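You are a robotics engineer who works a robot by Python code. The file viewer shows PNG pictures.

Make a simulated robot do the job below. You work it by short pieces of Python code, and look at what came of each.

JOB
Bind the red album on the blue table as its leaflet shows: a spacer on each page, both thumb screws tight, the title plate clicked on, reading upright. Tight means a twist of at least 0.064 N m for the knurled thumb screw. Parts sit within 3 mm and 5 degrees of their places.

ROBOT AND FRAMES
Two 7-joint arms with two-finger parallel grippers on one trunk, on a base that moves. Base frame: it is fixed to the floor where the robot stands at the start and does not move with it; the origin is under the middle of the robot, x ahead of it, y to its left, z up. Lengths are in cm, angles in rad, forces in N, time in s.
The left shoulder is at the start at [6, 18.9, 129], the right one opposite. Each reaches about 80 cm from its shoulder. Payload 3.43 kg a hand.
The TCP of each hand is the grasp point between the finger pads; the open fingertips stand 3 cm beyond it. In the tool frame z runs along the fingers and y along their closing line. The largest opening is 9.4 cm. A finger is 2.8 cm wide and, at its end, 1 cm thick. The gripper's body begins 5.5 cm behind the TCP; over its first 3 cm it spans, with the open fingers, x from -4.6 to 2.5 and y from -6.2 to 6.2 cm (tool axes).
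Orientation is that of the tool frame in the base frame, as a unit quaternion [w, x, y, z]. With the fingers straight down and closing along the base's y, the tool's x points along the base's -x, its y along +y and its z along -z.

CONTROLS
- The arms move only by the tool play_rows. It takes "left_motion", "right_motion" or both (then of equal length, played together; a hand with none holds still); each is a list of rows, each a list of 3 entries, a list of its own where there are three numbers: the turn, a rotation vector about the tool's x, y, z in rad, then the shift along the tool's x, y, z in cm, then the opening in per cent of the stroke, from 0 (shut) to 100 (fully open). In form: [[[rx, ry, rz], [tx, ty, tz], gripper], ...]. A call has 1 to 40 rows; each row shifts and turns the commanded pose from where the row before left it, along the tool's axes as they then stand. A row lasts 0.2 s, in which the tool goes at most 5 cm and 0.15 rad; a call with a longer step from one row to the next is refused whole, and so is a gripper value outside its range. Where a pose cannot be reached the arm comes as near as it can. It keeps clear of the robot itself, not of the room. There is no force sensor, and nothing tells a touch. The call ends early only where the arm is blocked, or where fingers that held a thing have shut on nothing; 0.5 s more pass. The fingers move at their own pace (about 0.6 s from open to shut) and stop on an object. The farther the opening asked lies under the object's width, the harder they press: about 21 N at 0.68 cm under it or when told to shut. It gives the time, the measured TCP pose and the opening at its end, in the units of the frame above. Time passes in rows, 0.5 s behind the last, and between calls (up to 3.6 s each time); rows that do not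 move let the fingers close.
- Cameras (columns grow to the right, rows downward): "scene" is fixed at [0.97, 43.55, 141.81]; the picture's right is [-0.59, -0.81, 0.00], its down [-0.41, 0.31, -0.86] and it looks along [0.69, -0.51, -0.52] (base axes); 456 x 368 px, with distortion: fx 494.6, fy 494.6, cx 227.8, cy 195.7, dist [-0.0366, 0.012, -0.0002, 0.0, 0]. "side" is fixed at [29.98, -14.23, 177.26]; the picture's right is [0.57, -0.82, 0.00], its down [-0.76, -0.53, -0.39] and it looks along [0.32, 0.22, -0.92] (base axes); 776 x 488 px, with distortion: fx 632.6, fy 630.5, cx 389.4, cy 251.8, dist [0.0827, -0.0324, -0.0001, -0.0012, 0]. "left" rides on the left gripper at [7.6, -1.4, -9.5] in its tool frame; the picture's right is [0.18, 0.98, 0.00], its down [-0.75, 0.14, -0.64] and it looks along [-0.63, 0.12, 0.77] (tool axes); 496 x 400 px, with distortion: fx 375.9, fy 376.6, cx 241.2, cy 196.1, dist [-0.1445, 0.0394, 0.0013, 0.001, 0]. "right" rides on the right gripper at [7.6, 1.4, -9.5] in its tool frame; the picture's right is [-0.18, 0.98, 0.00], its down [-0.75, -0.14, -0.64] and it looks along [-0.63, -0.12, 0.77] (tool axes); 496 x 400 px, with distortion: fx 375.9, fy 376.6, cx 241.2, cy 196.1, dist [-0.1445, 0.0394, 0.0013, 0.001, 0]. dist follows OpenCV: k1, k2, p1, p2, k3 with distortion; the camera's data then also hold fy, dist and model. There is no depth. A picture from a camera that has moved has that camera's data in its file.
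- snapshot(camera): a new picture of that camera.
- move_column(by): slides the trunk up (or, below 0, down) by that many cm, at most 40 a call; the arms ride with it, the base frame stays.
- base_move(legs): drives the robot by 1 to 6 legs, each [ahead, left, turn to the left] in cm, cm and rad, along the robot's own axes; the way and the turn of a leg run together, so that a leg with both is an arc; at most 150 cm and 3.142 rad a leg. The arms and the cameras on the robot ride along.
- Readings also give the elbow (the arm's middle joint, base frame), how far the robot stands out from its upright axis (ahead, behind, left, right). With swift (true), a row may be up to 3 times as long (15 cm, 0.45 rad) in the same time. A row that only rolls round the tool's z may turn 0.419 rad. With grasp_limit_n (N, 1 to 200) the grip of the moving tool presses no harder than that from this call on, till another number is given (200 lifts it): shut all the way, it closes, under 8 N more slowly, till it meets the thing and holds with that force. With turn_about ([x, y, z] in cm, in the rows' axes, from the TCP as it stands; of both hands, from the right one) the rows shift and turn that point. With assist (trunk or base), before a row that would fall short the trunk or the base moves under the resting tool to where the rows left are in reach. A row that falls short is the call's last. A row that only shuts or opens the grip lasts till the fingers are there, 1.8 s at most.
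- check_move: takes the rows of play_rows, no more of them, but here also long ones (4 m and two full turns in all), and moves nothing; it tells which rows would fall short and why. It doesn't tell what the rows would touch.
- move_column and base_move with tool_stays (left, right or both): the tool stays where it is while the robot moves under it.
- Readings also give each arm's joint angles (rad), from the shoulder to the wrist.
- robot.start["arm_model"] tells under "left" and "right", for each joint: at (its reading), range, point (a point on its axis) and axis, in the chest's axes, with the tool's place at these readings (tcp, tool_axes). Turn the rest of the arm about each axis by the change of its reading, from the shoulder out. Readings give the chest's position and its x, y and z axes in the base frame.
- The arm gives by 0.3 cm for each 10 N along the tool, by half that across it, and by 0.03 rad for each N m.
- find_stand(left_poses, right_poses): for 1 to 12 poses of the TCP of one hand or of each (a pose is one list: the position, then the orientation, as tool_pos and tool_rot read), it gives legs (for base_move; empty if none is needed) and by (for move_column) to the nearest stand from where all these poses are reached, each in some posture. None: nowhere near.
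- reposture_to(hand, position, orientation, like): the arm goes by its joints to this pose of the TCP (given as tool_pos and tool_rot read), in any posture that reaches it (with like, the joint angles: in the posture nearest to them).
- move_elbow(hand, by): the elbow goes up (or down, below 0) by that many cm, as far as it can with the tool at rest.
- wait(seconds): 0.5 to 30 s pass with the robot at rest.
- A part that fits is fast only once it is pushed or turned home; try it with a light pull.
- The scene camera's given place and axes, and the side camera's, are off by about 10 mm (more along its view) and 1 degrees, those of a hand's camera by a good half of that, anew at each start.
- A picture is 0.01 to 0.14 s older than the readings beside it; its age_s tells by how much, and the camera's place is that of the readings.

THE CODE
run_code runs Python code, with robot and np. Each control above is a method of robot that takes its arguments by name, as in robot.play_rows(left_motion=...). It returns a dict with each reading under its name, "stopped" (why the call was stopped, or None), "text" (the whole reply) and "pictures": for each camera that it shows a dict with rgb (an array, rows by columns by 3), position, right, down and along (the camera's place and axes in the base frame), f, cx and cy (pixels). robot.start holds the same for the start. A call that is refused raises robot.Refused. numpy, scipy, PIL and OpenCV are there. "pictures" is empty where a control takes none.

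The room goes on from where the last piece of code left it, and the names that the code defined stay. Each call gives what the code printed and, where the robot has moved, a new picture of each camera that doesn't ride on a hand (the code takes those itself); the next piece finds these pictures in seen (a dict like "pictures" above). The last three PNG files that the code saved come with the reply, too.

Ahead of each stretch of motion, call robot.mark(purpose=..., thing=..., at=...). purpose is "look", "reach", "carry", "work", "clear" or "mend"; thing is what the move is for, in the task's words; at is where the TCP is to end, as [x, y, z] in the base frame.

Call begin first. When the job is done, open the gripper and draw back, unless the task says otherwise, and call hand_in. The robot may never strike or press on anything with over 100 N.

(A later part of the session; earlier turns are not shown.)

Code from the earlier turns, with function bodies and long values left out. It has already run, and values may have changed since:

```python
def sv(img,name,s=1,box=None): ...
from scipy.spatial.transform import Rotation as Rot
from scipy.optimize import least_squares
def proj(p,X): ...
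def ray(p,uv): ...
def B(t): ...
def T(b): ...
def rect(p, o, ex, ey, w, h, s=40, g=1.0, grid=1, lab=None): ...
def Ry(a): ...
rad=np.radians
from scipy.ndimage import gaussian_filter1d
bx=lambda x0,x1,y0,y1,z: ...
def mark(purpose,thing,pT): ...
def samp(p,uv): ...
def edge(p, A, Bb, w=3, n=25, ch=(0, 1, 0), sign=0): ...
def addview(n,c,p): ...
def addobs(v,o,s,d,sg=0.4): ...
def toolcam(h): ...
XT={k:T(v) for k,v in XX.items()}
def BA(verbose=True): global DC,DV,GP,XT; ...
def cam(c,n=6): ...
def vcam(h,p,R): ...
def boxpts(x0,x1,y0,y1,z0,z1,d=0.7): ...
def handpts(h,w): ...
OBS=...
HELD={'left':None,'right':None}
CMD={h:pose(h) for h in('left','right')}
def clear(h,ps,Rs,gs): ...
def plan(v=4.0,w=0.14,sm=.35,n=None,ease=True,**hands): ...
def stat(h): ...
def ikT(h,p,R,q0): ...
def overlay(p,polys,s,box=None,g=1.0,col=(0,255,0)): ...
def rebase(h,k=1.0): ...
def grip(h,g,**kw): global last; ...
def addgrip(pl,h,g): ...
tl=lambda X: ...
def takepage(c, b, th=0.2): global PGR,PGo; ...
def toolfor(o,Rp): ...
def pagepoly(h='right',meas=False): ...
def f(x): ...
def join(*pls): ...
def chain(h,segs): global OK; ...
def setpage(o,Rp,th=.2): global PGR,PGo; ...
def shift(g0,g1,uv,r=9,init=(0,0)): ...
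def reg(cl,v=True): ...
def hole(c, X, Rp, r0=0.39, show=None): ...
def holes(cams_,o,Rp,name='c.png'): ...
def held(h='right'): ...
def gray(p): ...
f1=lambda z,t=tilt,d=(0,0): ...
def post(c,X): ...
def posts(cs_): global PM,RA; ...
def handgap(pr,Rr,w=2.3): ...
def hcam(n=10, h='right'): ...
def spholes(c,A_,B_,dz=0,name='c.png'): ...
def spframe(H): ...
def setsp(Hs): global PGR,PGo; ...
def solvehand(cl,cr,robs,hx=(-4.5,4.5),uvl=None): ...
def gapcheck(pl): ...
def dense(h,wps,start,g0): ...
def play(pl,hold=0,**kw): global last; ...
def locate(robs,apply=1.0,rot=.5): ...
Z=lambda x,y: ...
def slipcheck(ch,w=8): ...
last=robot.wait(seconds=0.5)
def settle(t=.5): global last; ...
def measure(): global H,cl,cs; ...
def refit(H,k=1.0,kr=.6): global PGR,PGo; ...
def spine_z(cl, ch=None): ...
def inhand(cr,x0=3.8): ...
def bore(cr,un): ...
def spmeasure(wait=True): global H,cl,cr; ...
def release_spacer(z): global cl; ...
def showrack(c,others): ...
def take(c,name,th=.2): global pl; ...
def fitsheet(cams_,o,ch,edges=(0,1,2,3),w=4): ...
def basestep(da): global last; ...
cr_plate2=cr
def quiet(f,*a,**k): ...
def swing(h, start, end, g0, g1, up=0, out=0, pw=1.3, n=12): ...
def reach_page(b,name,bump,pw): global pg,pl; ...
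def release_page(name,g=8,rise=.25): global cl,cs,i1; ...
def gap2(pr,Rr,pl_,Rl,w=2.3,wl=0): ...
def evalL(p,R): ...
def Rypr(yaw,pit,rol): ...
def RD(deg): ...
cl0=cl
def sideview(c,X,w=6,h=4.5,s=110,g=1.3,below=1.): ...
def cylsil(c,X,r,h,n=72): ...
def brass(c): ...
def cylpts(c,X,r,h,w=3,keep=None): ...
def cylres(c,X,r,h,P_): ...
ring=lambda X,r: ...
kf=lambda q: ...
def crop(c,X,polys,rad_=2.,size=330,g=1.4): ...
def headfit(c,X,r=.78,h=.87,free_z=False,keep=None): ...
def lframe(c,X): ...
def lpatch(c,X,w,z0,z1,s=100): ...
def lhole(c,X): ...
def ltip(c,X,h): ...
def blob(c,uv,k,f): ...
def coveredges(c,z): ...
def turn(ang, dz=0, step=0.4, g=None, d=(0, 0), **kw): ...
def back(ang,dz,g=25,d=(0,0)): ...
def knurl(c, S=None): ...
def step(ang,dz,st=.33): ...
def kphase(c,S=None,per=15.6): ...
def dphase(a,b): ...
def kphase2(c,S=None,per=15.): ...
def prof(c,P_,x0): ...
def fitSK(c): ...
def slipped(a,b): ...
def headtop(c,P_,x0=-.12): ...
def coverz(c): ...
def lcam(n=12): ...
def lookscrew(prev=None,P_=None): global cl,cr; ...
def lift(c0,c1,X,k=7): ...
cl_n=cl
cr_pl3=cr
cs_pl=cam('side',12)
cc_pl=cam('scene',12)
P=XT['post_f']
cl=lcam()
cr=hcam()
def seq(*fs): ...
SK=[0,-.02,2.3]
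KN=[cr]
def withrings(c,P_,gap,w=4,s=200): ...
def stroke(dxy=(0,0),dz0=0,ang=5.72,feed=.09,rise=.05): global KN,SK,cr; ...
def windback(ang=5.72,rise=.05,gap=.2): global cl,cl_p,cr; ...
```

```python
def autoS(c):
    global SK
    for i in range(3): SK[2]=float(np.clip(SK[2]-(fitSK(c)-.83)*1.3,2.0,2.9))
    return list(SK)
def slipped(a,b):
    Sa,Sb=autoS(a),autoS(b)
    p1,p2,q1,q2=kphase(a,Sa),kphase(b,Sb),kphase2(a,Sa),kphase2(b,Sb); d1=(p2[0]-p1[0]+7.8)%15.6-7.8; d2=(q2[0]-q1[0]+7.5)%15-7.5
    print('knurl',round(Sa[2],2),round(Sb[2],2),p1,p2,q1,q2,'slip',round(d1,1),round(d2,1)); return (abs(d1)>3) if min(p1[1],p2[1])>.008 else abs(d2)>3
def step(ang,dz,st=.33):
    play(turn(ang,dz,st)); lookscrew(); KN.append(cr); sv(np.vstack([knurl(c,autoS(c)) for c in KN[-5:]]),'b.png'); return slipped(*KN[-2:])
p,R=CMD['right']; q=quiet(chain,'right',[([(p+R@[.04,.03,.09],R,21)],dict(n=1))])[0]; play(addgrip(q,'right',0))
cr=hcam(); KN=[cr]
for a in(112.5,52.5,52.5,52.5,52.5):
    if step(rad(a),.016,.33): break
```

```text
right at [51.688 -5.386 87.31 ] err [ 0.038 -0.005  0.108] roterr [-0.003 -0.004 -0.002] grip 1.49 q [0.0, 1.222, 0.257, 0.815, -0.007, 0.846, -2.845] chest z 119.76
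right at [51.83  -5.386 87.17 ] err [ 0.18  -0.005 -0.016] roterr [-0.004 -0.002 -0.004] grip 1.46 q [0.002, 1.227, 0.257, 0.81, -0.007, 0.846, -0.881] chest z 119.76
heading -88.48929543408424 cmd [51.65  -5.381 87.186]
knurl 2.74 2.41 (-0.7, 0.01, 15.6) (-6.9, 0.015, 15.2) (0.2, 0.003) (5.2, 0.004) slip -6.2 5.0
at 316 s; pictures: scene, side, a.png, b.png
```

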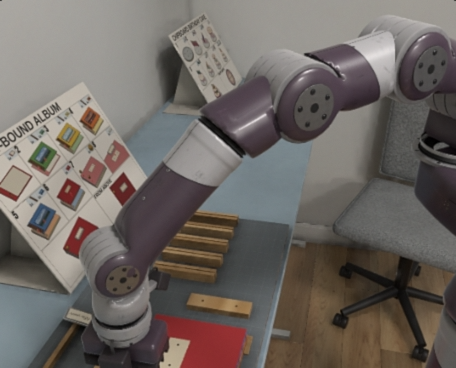

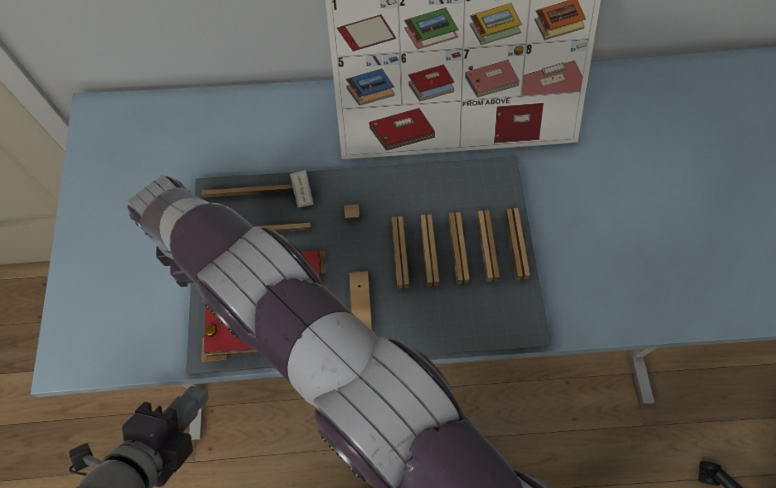

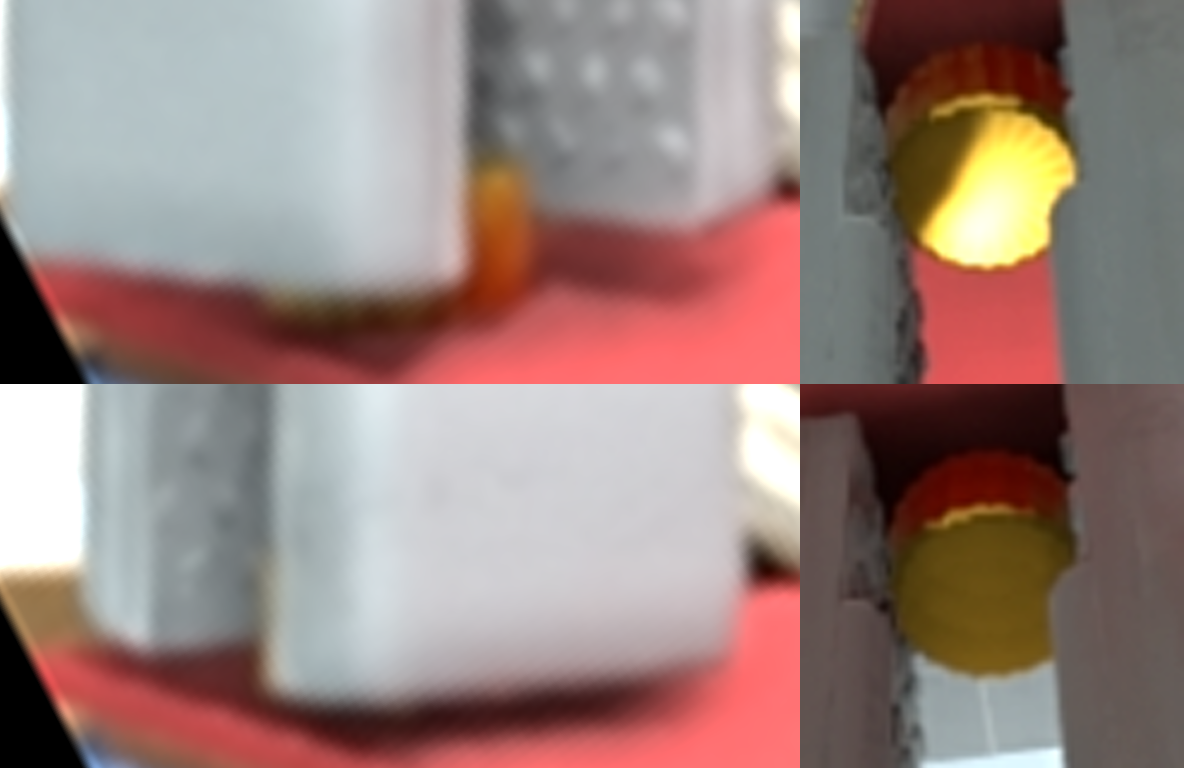

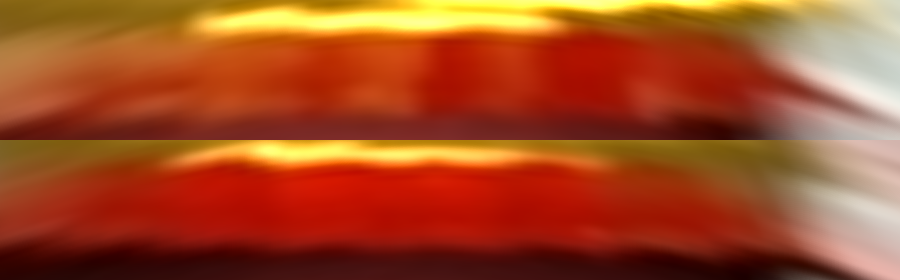

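```python
print(step(rad(7.5),0,.07))
```

```text
right at [51.877 -5.218 87.06 ] err [ 0.227  0.163 -0.126] roterr [-0.006 -0.    -0.005] grip 1.45 q [0.002, 1.234, 0.251, 0.803, -0.005, 0.855, -0.75] chest z 119.76
heading -95.98929543408424 cmd [51.65  -5.381 87.186]
knurl 2.41 2.48 (-6.9, 0.015, 15.2) (0.4, 0.015, 15.2) (5.2, 0.004) (-1.7, 0.003) slip 7.3 -6.9
True
at 317 s; pictures: scene, side, a.png, b.png
```

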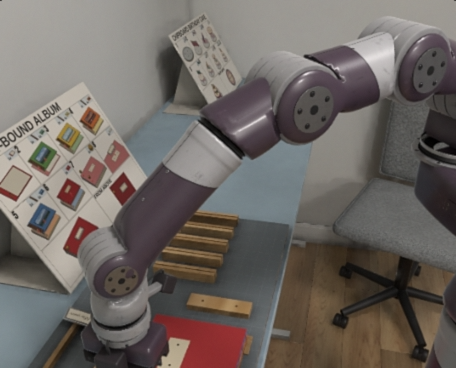

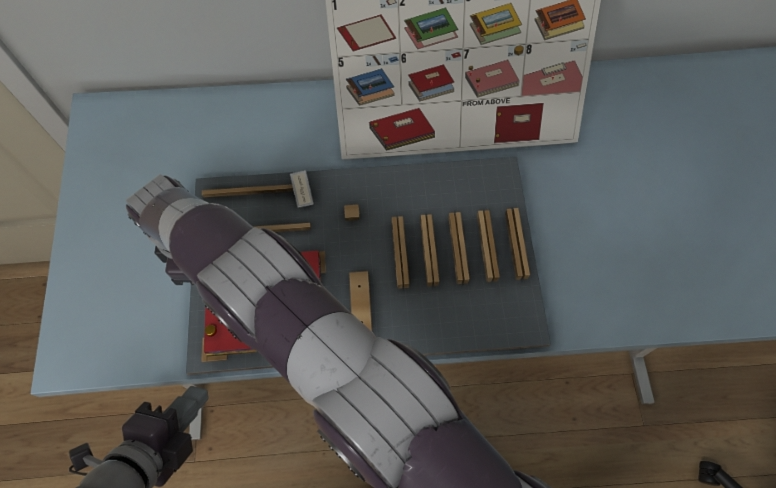

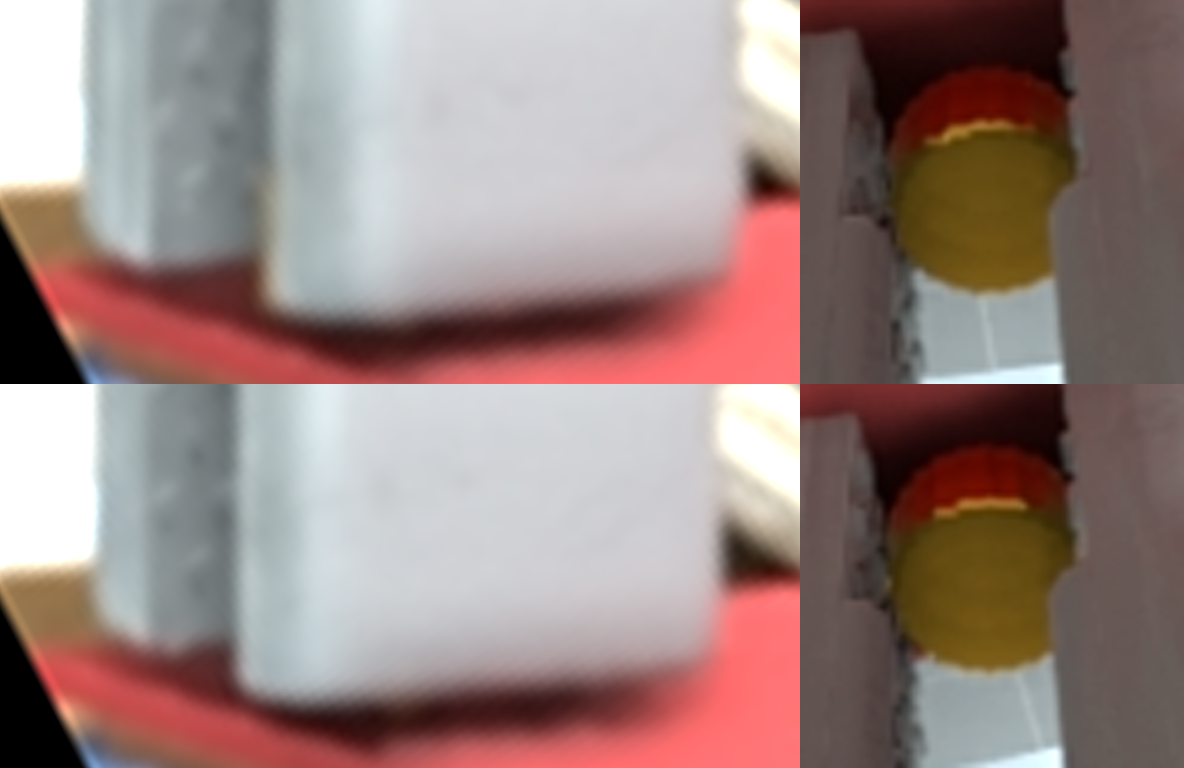

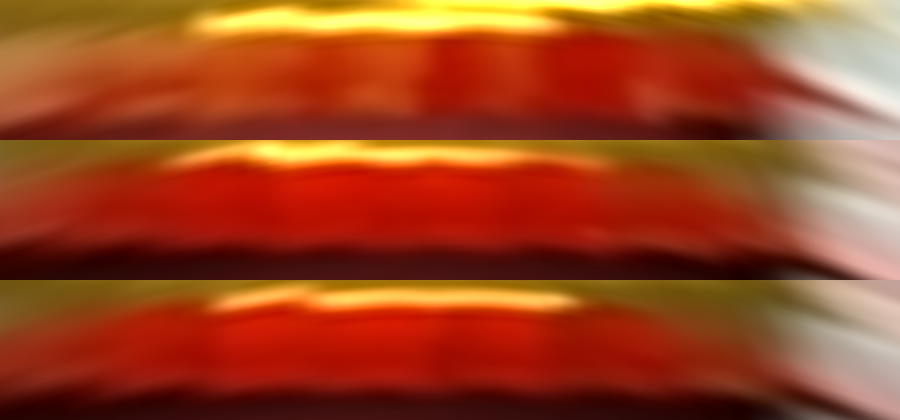

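```python
cl_m=cl; p,R=CMD['right']; HELD['right']=None
pl=chain('right',[([(p+[0,0,.2],R,0)],dict(n=2,ease=False))]); play(pl); cl=lcam()
print('album rose',lift(cl_m,cl,[49,-4.2,83.1],6),lift(cl_m,cl,[39.75,-4.2,83.1]),'jig',lift(cl_m,cl,[38.86,-3.38,81.2],4))
pl=chain('right',[([(p+[0,0,.03],R,0)],dict(n=1))]); play(pl)
mark('clear','thumb screw',p+[0,0,2.4]); grip('right',27)
OBS['s2']=(51,52.65,-6.1,-4.5,80,84.65)
pl=chain('right',[([(p+[0,0,2.4],R,32)],dict(n=2))]); assert OK; play(pl)
cl=lcam(); cr=hcam(); cl_q=cl; cr_q=cr
sv(np.vstack([np.hstack([withrings(cl,P,0),withrings(cl,XT['post_n'],0)]),np.hstack([sideview(cl,X,4,2.4,200,1.6,.7) for X in(P,XT['post_n'])])]),'a.png'); sv(cr['rgb'],'b.png',2)
```

```text
right 2 rows; near: {('album', 'fing'): (0.52, 1)}
every row is in reach
right at [51.704 -5.399 87.07 ] err [ 0.053 -0.018 -0.316] roterr [-0.001 -0.003 -0.002] grip 1.45 q [0.002, 1.218, 0.262, 0.817, -0.003, 0.843, -0.75] chest z 119.76
album rose (-0.229, 0.998) (0.104, 0.998) jig (0.008, 1.0)
right 1 rows; near: {('album', 'fing'): (0.5, 1)}
every row is in reach
right at [51.704 -5.399 87.06 ] err [ 0.053 -0.018 -0.156] roterr [-0.003 -0.003 -0.002] grip 1.45 q [0.002, 1.218, 0.26, 0.815, -0.003, 0.845, -0.75] chest z 119.76
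None
right at [51.702 -5.385 87.19 ] err [ 0.052 -0.004 -0.026] roterr [-0.004 -0.002 -0.002] grip 2.58 q [0.002, 1.222, 0.26, 0.815, -0.003, 0.846, -0.752] chest z 119.76
right 2 rows; near: {('album', 'fing'): (1.09, 1), ('s2', 'fing'): (0.37, 1)}
every row is in reach
right at [51.626 -5.336 89.5  ] err [-0.024  0.045 -0.086] roterr [-0.002 -0.005 -0.002] grip 3.07 q [0.0, 1.154, 0.269, 0.857, -0.005, 0.859, -0.749] chest z 119.76
at 321 s; pictures: scene, side, a.png, b.png
```

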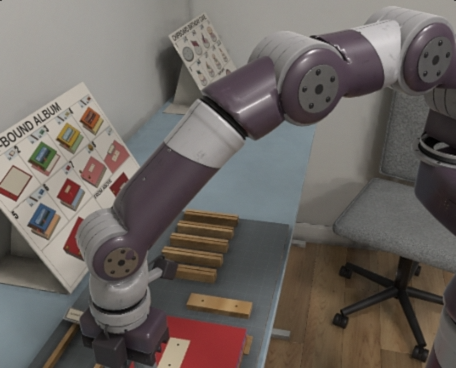

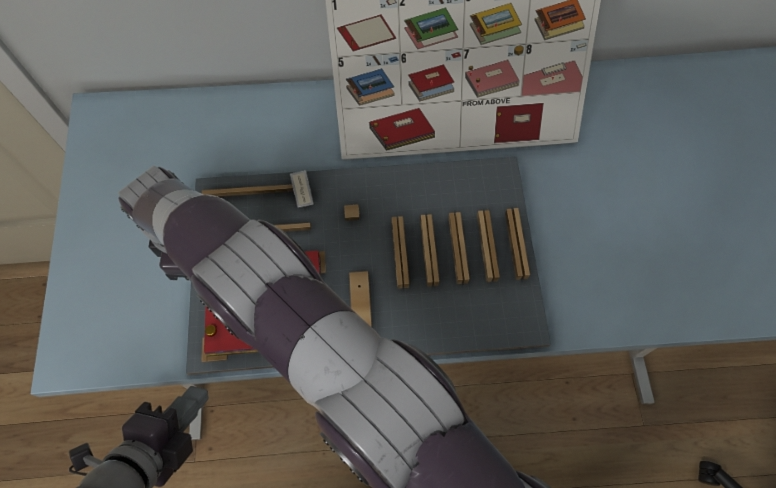

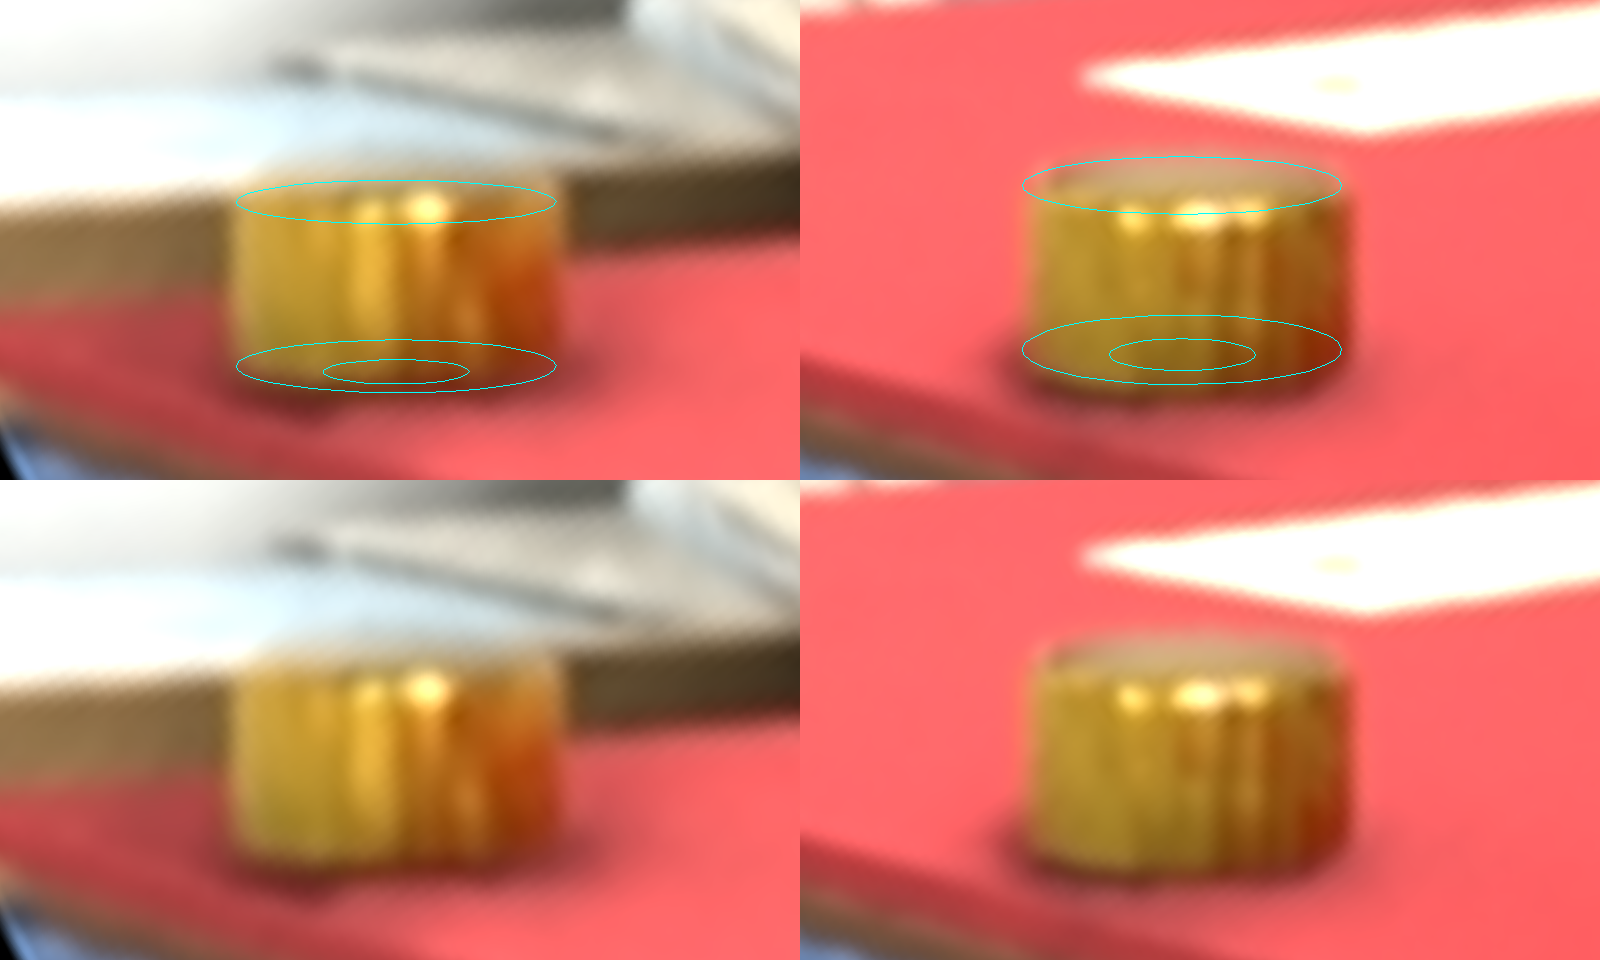

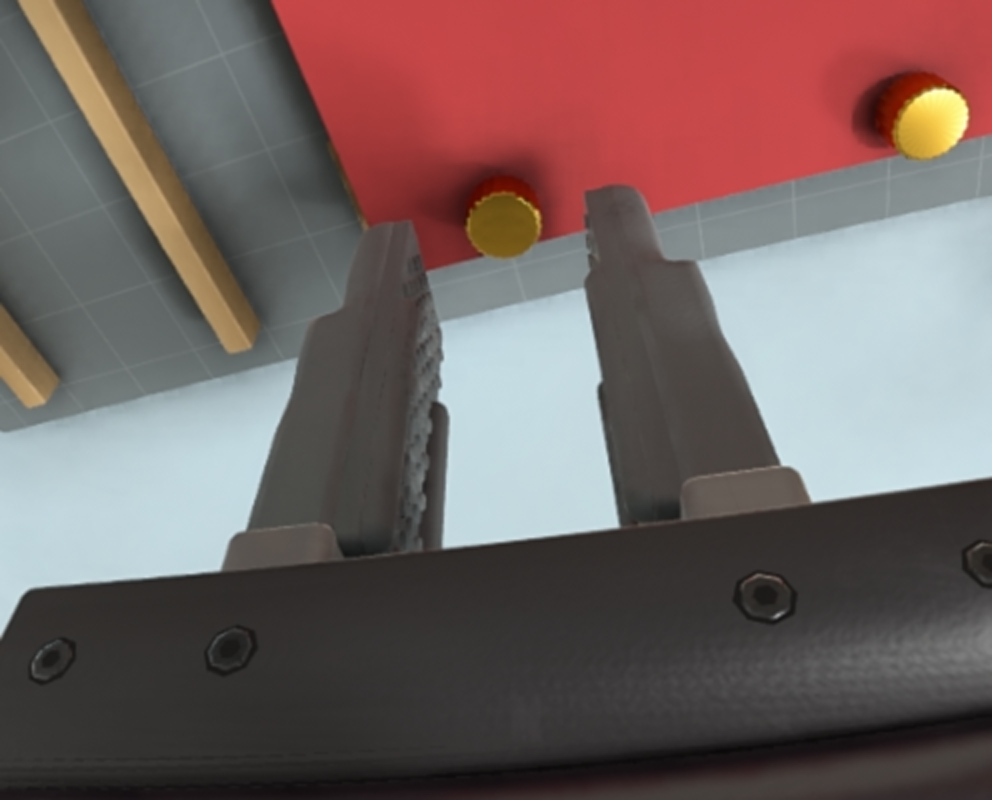

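```python
cl=lcam(25)
def spinefit(c):
    out=[]
    for a0,a1 in((40,41.5),(41.5,43),(43,45),(45,47),(47,49),(49,51),(51,53),(53,54.5)):
        X=np.linspace([a0,-4.2,83.62],[a1,-4.2,83.62],30); zs=np.arange(-1.2,.3,.01); v=samp(c,proj(c,B((X[:,None]+zs[None,:,None]*np.array([0,0,1.])).reshape(-1,3))).reshape(30,-1,2)).mean(0)
        g=gaussian_filter1d(v[:,0],3,order=1); m=(zs>-.17)&(zs<.17); t=zs[m][g[m].argmax()]
        g2=gaussian_filter1d(v[:,0]-v[:,1],3,order=1); m2=(zs>-.5)&(zs<-.17); bl=np.clip(v[:,2]-v[:,0],0,None)
        out.append((a0,round(t,2),round(zs[m2][g2[m2].argmax()],2),round(bl@zs/bl.sum(),2)))
    return np.array(out)
for c in(cl0,cl_n,cl): print(spinefit(c).T)
sv(np.vstack([rect(c,[55.5,-5.28,85.3],[-1,0,0],[0,0,-.3],16,11,90,1.4)[:,:] [::2] for c in(cl_n,cl)]),'a.png')
```

```text
[[40.   41.5  43.   45.   47.   49.   51.   53.  ]
 [ 0.    0.    0.    0.   -0.01 -0.01 -0.01 -0.02]
 [-0.28 -0.26 -0.26 -0.26 -0.26 -0.26 -0.27 -0.26]
 [-0.63 -0.65 -0.65 -0.65 -0.64 -0.65 -0.64 -0.68]]
[[40.   41.5  43.   45.   47.   49.   51.   53.  ]
 [-0.15 -0.17 -0.14 -0.14 -0.14 -0.13 -0.13 -0.14]
 [-0.42 -0.41 -0.4  -0.4  -0.39 -0.39 -0.39 -0.39]
 [-0.78 -0.8  -0.79 -0.78 -0.78 -0.77 -0.77 -0.81]]
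[[40.   41.5  43.   45.   47.   49.   51.   53.  ]
 [-0.15 -0.17 -0.15 -0.15 -0.15 -0.17  0.11 -0.17]
 [-0.42 -0.41 -0.41 -0.4  -0.4  -0.41 -0.42 -0.42]
 [-0.78 -0.8  -0.79 -0.79 -0.79 -0.79 -0.79 -0.83]]
at 321 s; pictures: a.png
```

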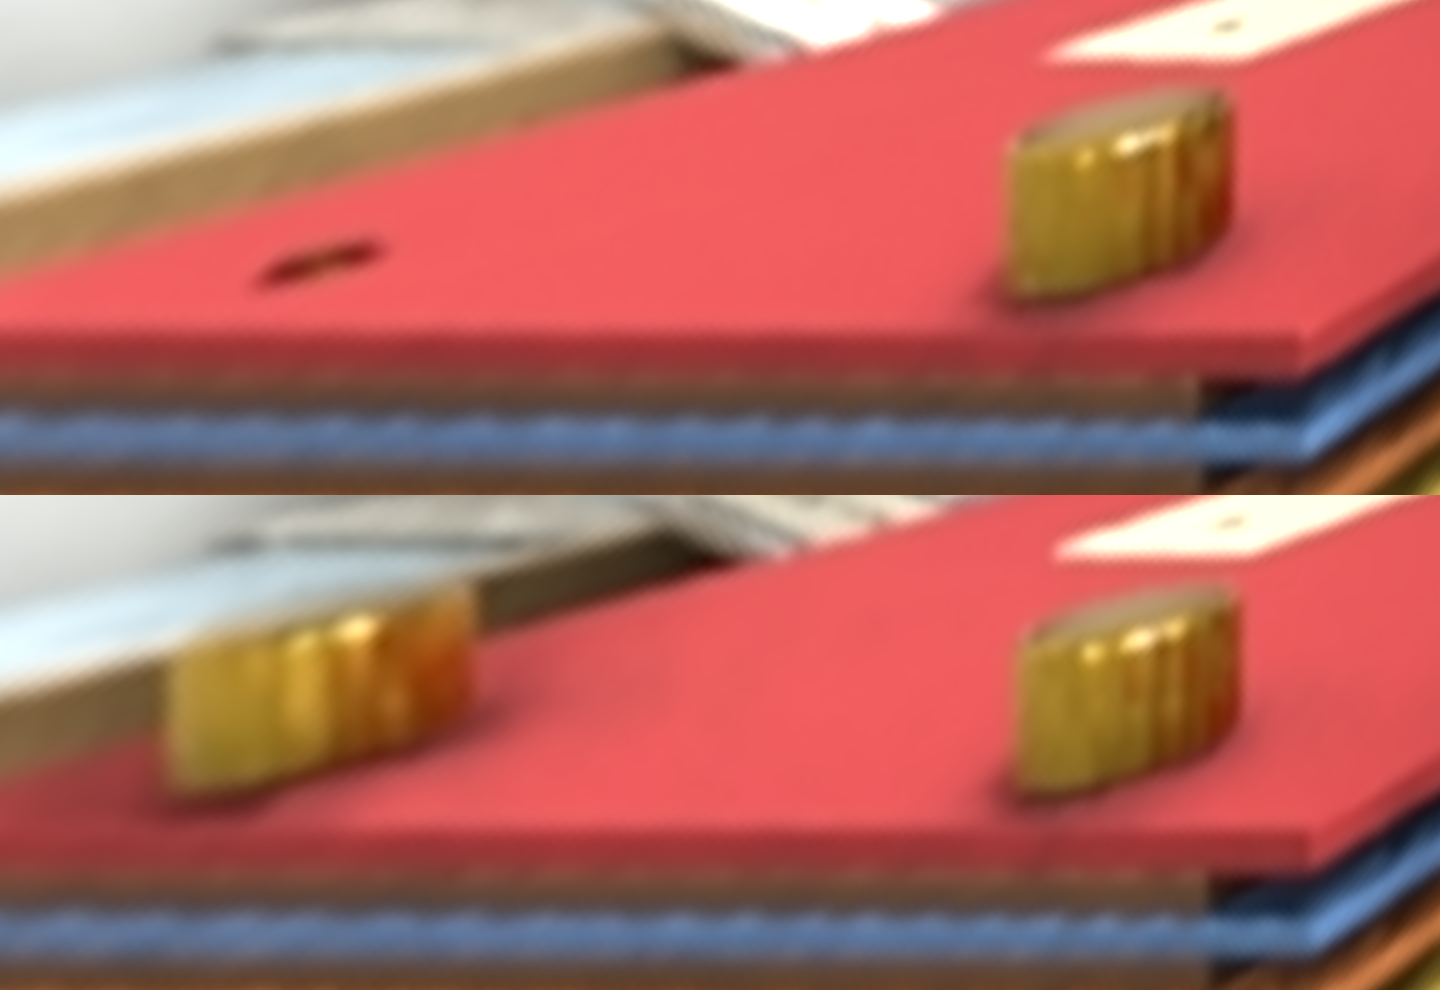

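```python
PLc=np.array([XT[k] for k in('pl_nl','pl_nr','pl_fr','pl_fl','pl_nl')]); PC=PLc[:4].mean(0); print(PC)
sv(np.vstack([np.hstack([crop(c,PC,[PLc],4.5,520,g) for c,g in((cs_pl,1.3),(cc_pl,1.2),(cr_plate2,1.))]),np.hstack([crop(cr_pl3,PC,[PLc],4.5,520,1.),sideview(cl_n,PC,8,8,65,1.1,3),crop(cr_plate2,PC,[],4.5,520,1.)])]),'a.png')
sv(cr_plate2['rgb'],'b.png',2)
```

```text
[ 67.226 -19.342  82.603]
at 321 s; pictures: a.png, b.png
```

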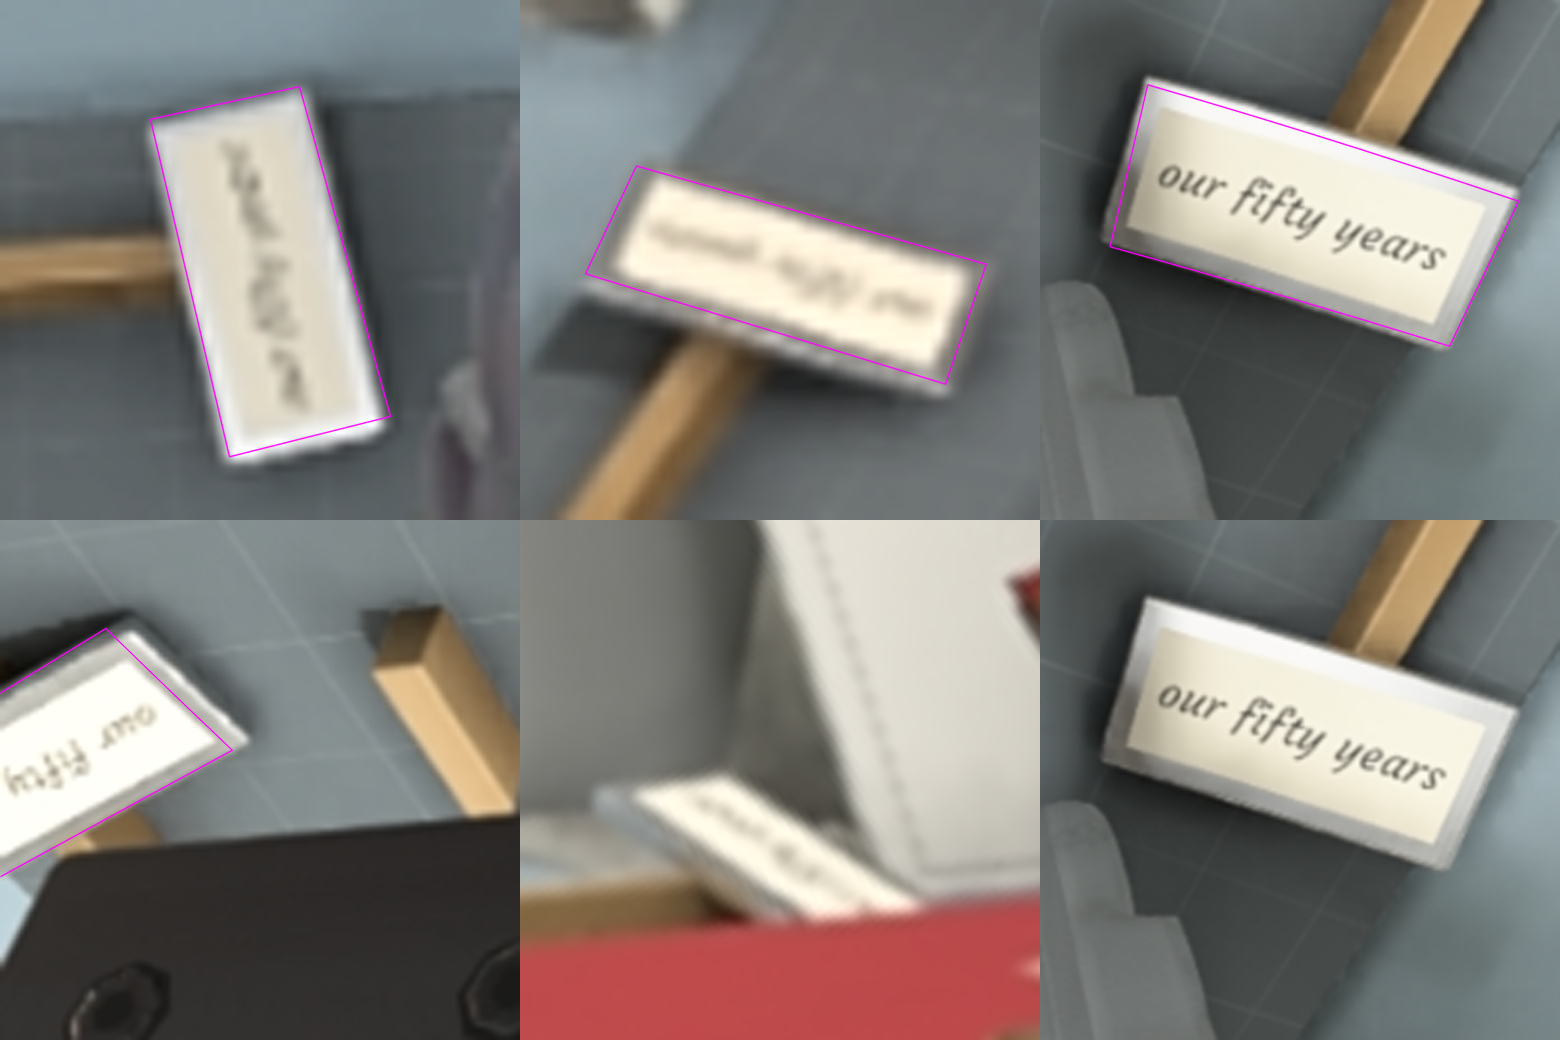

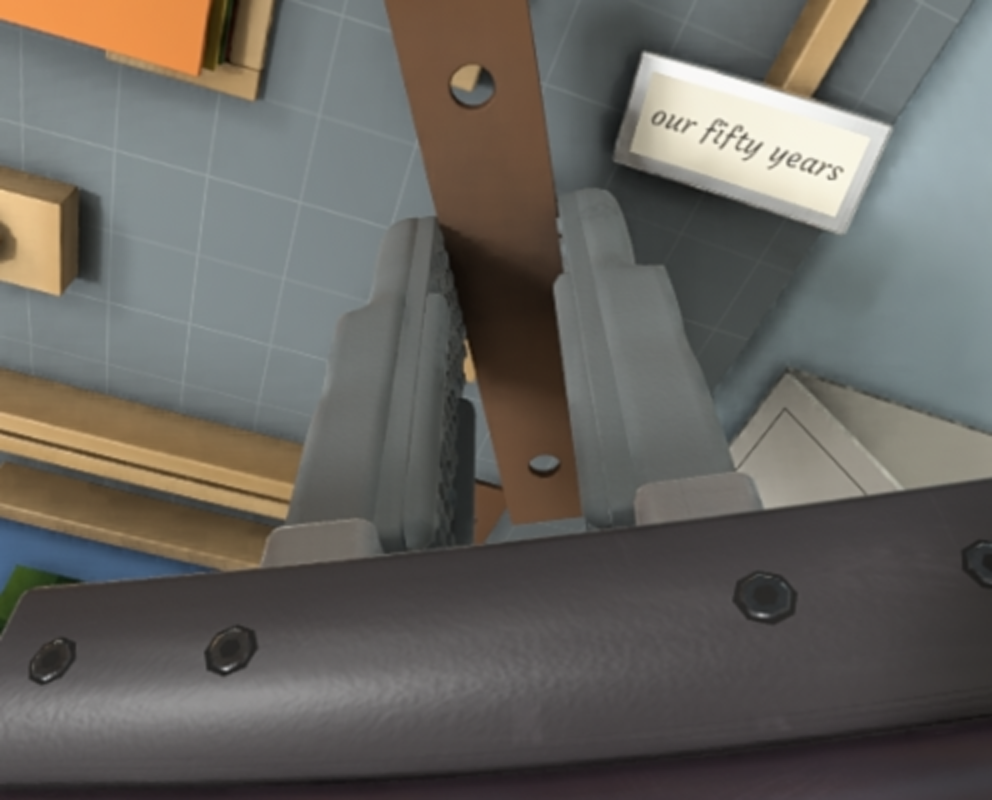

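```python
def rectpts(o,Rp,L,W,dz=0): return np.array([[-L/2,W/2,dz],[L/2,W/2,dz],[L/2,-W/2,dz],[-L/2,-W/2,dz],[-L/2,W/2,dz]])@Rp.T+o
def rectobs(c,o,Rp,L,W,es,ch,w=2.5,sign=0,lo=.12,hi=.88):
    q=rectpts(o,Rp,L,W); ob=[]
    for i in es:
        i,l,h=(i,lo,hi) if np.isscalar(i) else i
        uv,_=edge(c,q[i]+(q[i+1]-q[i])*l,q[i]+(q[i+1]-q[i])*h,w=w,n=15,ch=ch,sign=sign); ob+=[(T(c['position']),T(ray(c,u)),i) for u in uv]
    return ob
def rectres(ob,o,Rp,L,W,f,dC=0):
    q=rectpts(o,Rp,L,W); r=[]
    for C_,d_,i in ob:
        n=np.cross(q[i]-C_-dC,q[i+1]-C_-dC); r.append(f*(n@d_)/np.linalg.norm(n)/np.linalg.norm(d_))
    return np.array(r)
ux=(PLc[2]+PLc[3]-PLc[0]-PLc[1]); ux/=np.linalg.norm(ux); uy=PLc[0]+PLc[3]-PLc[1]-PLc[2]; uy-=ux*(ux@uy); uy/=np.linalg.norm(uy); Rp0=np.c_[ux,uy,np.cross(ux,uy)]
cl_n0=dict(cl_n); cl_n0['position']=cl_n['position']+[0,0,.17]
views=[(cs_pl,(0,1,2,3),.03),(cc_pl,(0,1,2,3),.08),(cr_plate2,(0,1,2,3),.2),(cr_pl3,((0,.1,.45),(2,.65,.9),3),.2),(cl_n0,((0,.5,.9),(2,.1,.6)),.15)]
x=np.r_[PC,0,0,0,5.3,2.05,np.zeros(15)]
for it in range(3):
    Rp=Rot.from_rotvec(x[3:6]).as_matrix()@Rp0
    OB=[rectobs(c,x[:3]-x[8+3*k:11+3*k],Rp,x[6],x[7],es,(1,0,-1),w=3.5 if it==0 and k in(2,3) else 1.6) for k,(c,es,sg) in enumerate(views)]
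    s=least_squares(lambda y:np.concatenate([np.r_[rectres(ob,y[:3],Rot.from_rotvec(y[3:6]).as_matrix()@Rp0,y[6],y[7],v[0]['f'],y[8+3*k:11+3*k]),y[8+3*k:11+3*k]/v[2]] for k,(ob,v) in enumerate(zip(OB,views))]),x,loss='soft_l1',f_scale=.7); x=s.x
Rp=Rot.from_rotvec(x[3:6]).as_matrix()@Rp0; PO=x[:3].copy(); LI,WI=x[6:8]; print(x[:8],x[8:].reshape(-1,3),np.median(np.abs(s.fun))); print(Rp,np.degrees(np.arccos(Rp[2,2])))
o2=PO-x[14:17]; ob=rectobs(cr_plate2,o2,Rp,6.0,2.8,(0,1,2,3),(1,1,1),3)
print('outer',least_squares(lambda y:rectres(ob,o2+Rp@[y[2],y[3],0],Rp,y[0],y[1],376),[6,2.8,0,0]).x)
ims=[crop(c,PO,[rectpts(PO-x[8+3*k:11+3*k],Rp,*a) for a in((LI,WI),(6,2.8),(6,2.8,-.35))],4.5,520,1.1) for k,(c,es,sg) in enumerate(views)]
sv(np.vstack([np.hstack(ims[:3]),np.hstack(ims[3:]+[ims[0]*0])]),'a.png'); RPL=Rp
```

```text
[ 67.099 -19.271  82.685  -0.014   0.009  -0.016   5.426   2.172] [[ 0.004 -0.005  0.004]
 [-0.032  0.003 -0.046]
 [-0.325  0.186  0.695]
 [ 0.161  0.415 -0.091]
 [ 0.004 -0.019 -0.003]] 0.3138947676650087
[[ 0.926 -0.185 -0.329]
 [ 0.163  0.982 -0.094]
 [ 0.34   0.034  0.94 ]] 19.993685821098982
outer [ 6.153  2.938 -0.012  0.004]
at 321 s; pictures: a.png
```

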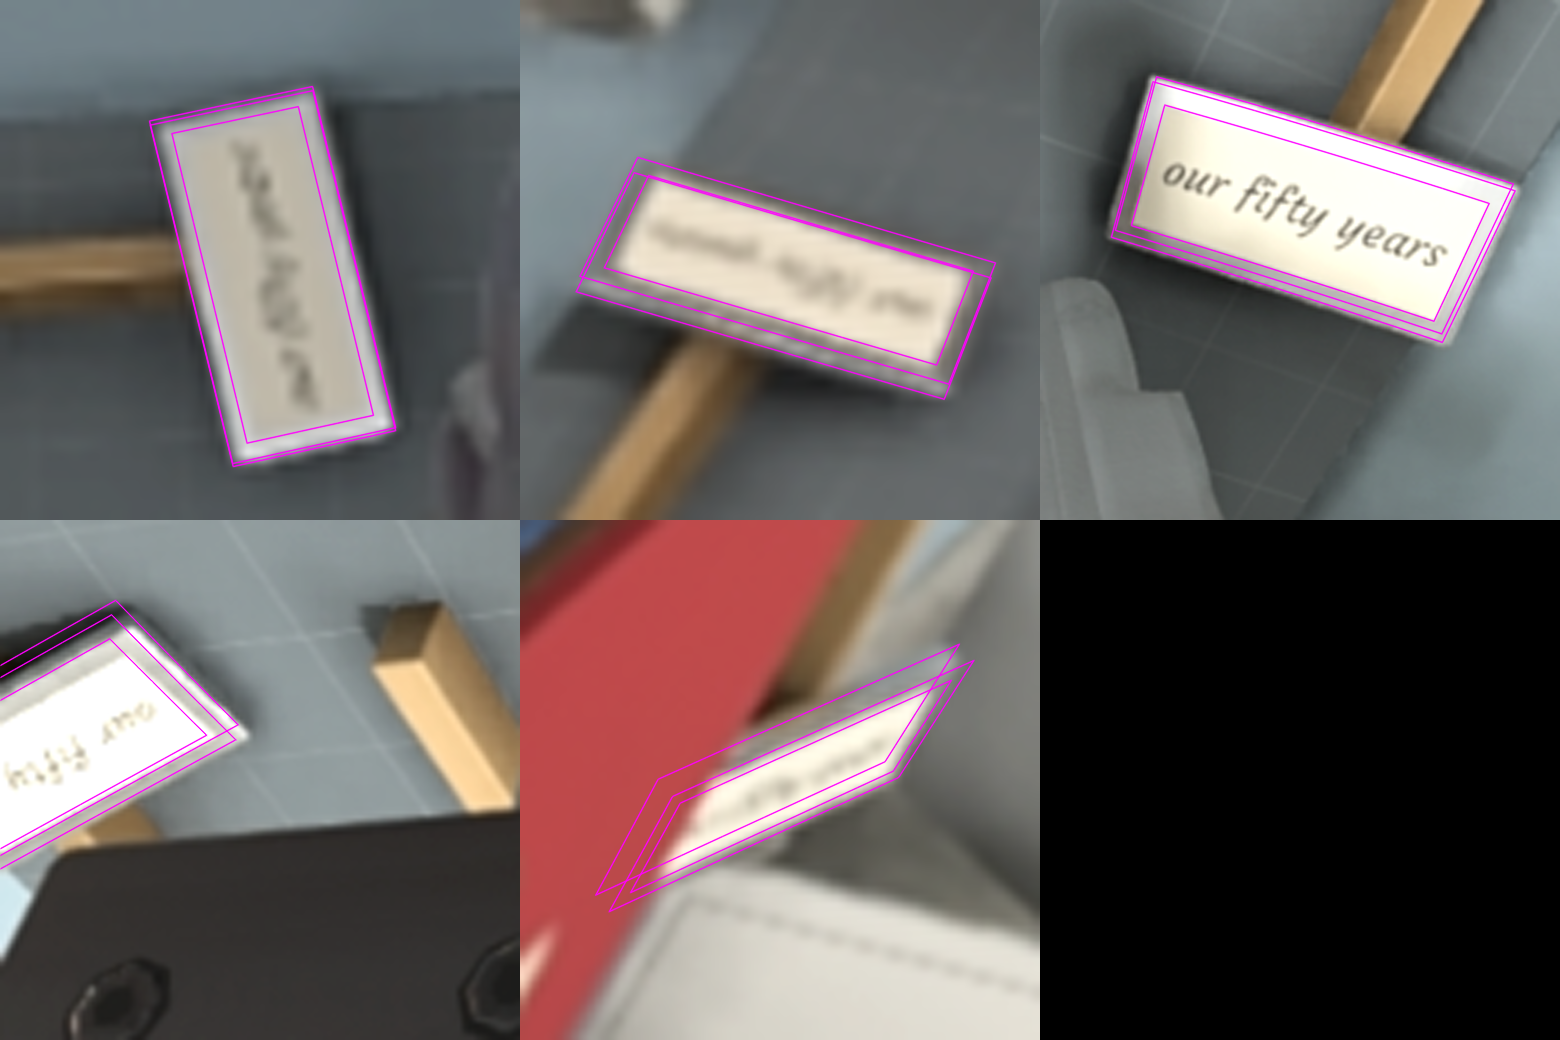

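```python
Rg=np.c_[-RPL[:,0],RPL[:,1],-RPL[:,2]]; print(np.linalg.det(Rg)); hv=PO-Rg[:,2]*4.3; p0,R0=CMD['right']
pl=chain('right',[([(p0*.5+hv*.5+[-1,-1,2.5],Rot.from_matrix([R0,Rg]).mean().as_matrix(),40),(hv-Rg[:,2]*1.5,Rg,46),(hv,Rg,46)],dict(sm=.4,w=.13))]); assert OK
c_=clear('right',pl['right'][1][:-2],pl['right'][2][:-2],[46]*40); print(c_); assert min([9]+[v[0] for k,v in c_.items()])>1.0
mark('reach','title plate',PO-Rg[:,2]*2.75); play(pl); settle()
cr=hcam(); cl=lcam(); cc=cam('scene',10); p,R=CMD['right']; w=last['right_grip_width']
fing=lambda w:[tl([[-1.33,sg*w/2,1],[-1.33,sg*w/2,3],[1.33,sg*w/2,3],[1.33,sg*w/2,1]]) for sg in(1,-1)]
sv(overlay(cr,[rectpts(PO,RPL,5.9,2.8),rectpts(PO,RPL,5.9,2.8,-.35)],2.5,None,1.,(255,0,255)),'a.png')
cl['position']=cl['position']+[0,0,.17]
sv(np.hstack([crop(c,PO+[0,0,1],fing(w)+[rectpts(PO,RPL,5.9,2.8)],5,700,1.2) for c in(cl,cc)]),'b.png')
```

```text
1.0
right 12 rows; near: {('s2', 'fing'): (2.04, 1), ('plate', 'fing'): (0.0, 12), ('rails', 'fing'): (1.0, 12), ('table', 'fing'): (2.27, 12)}
every row is in reach
{('s2', 'fing'): (2.13, 2), ('plate', 'fing'): (1.7, 10)}
right at [ 65.745 -19.567  86.64 ] err [ 0.059  0.11  -0.086] roterr [-0.003 -0.002 -0.001] grip 4.26 q [0.337, 1.145, 0.377, 0.871, -0.096, 0.396, 0.276] chest z 119.6
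at 324 s; pictures: scene, side, a.png, b.png
```

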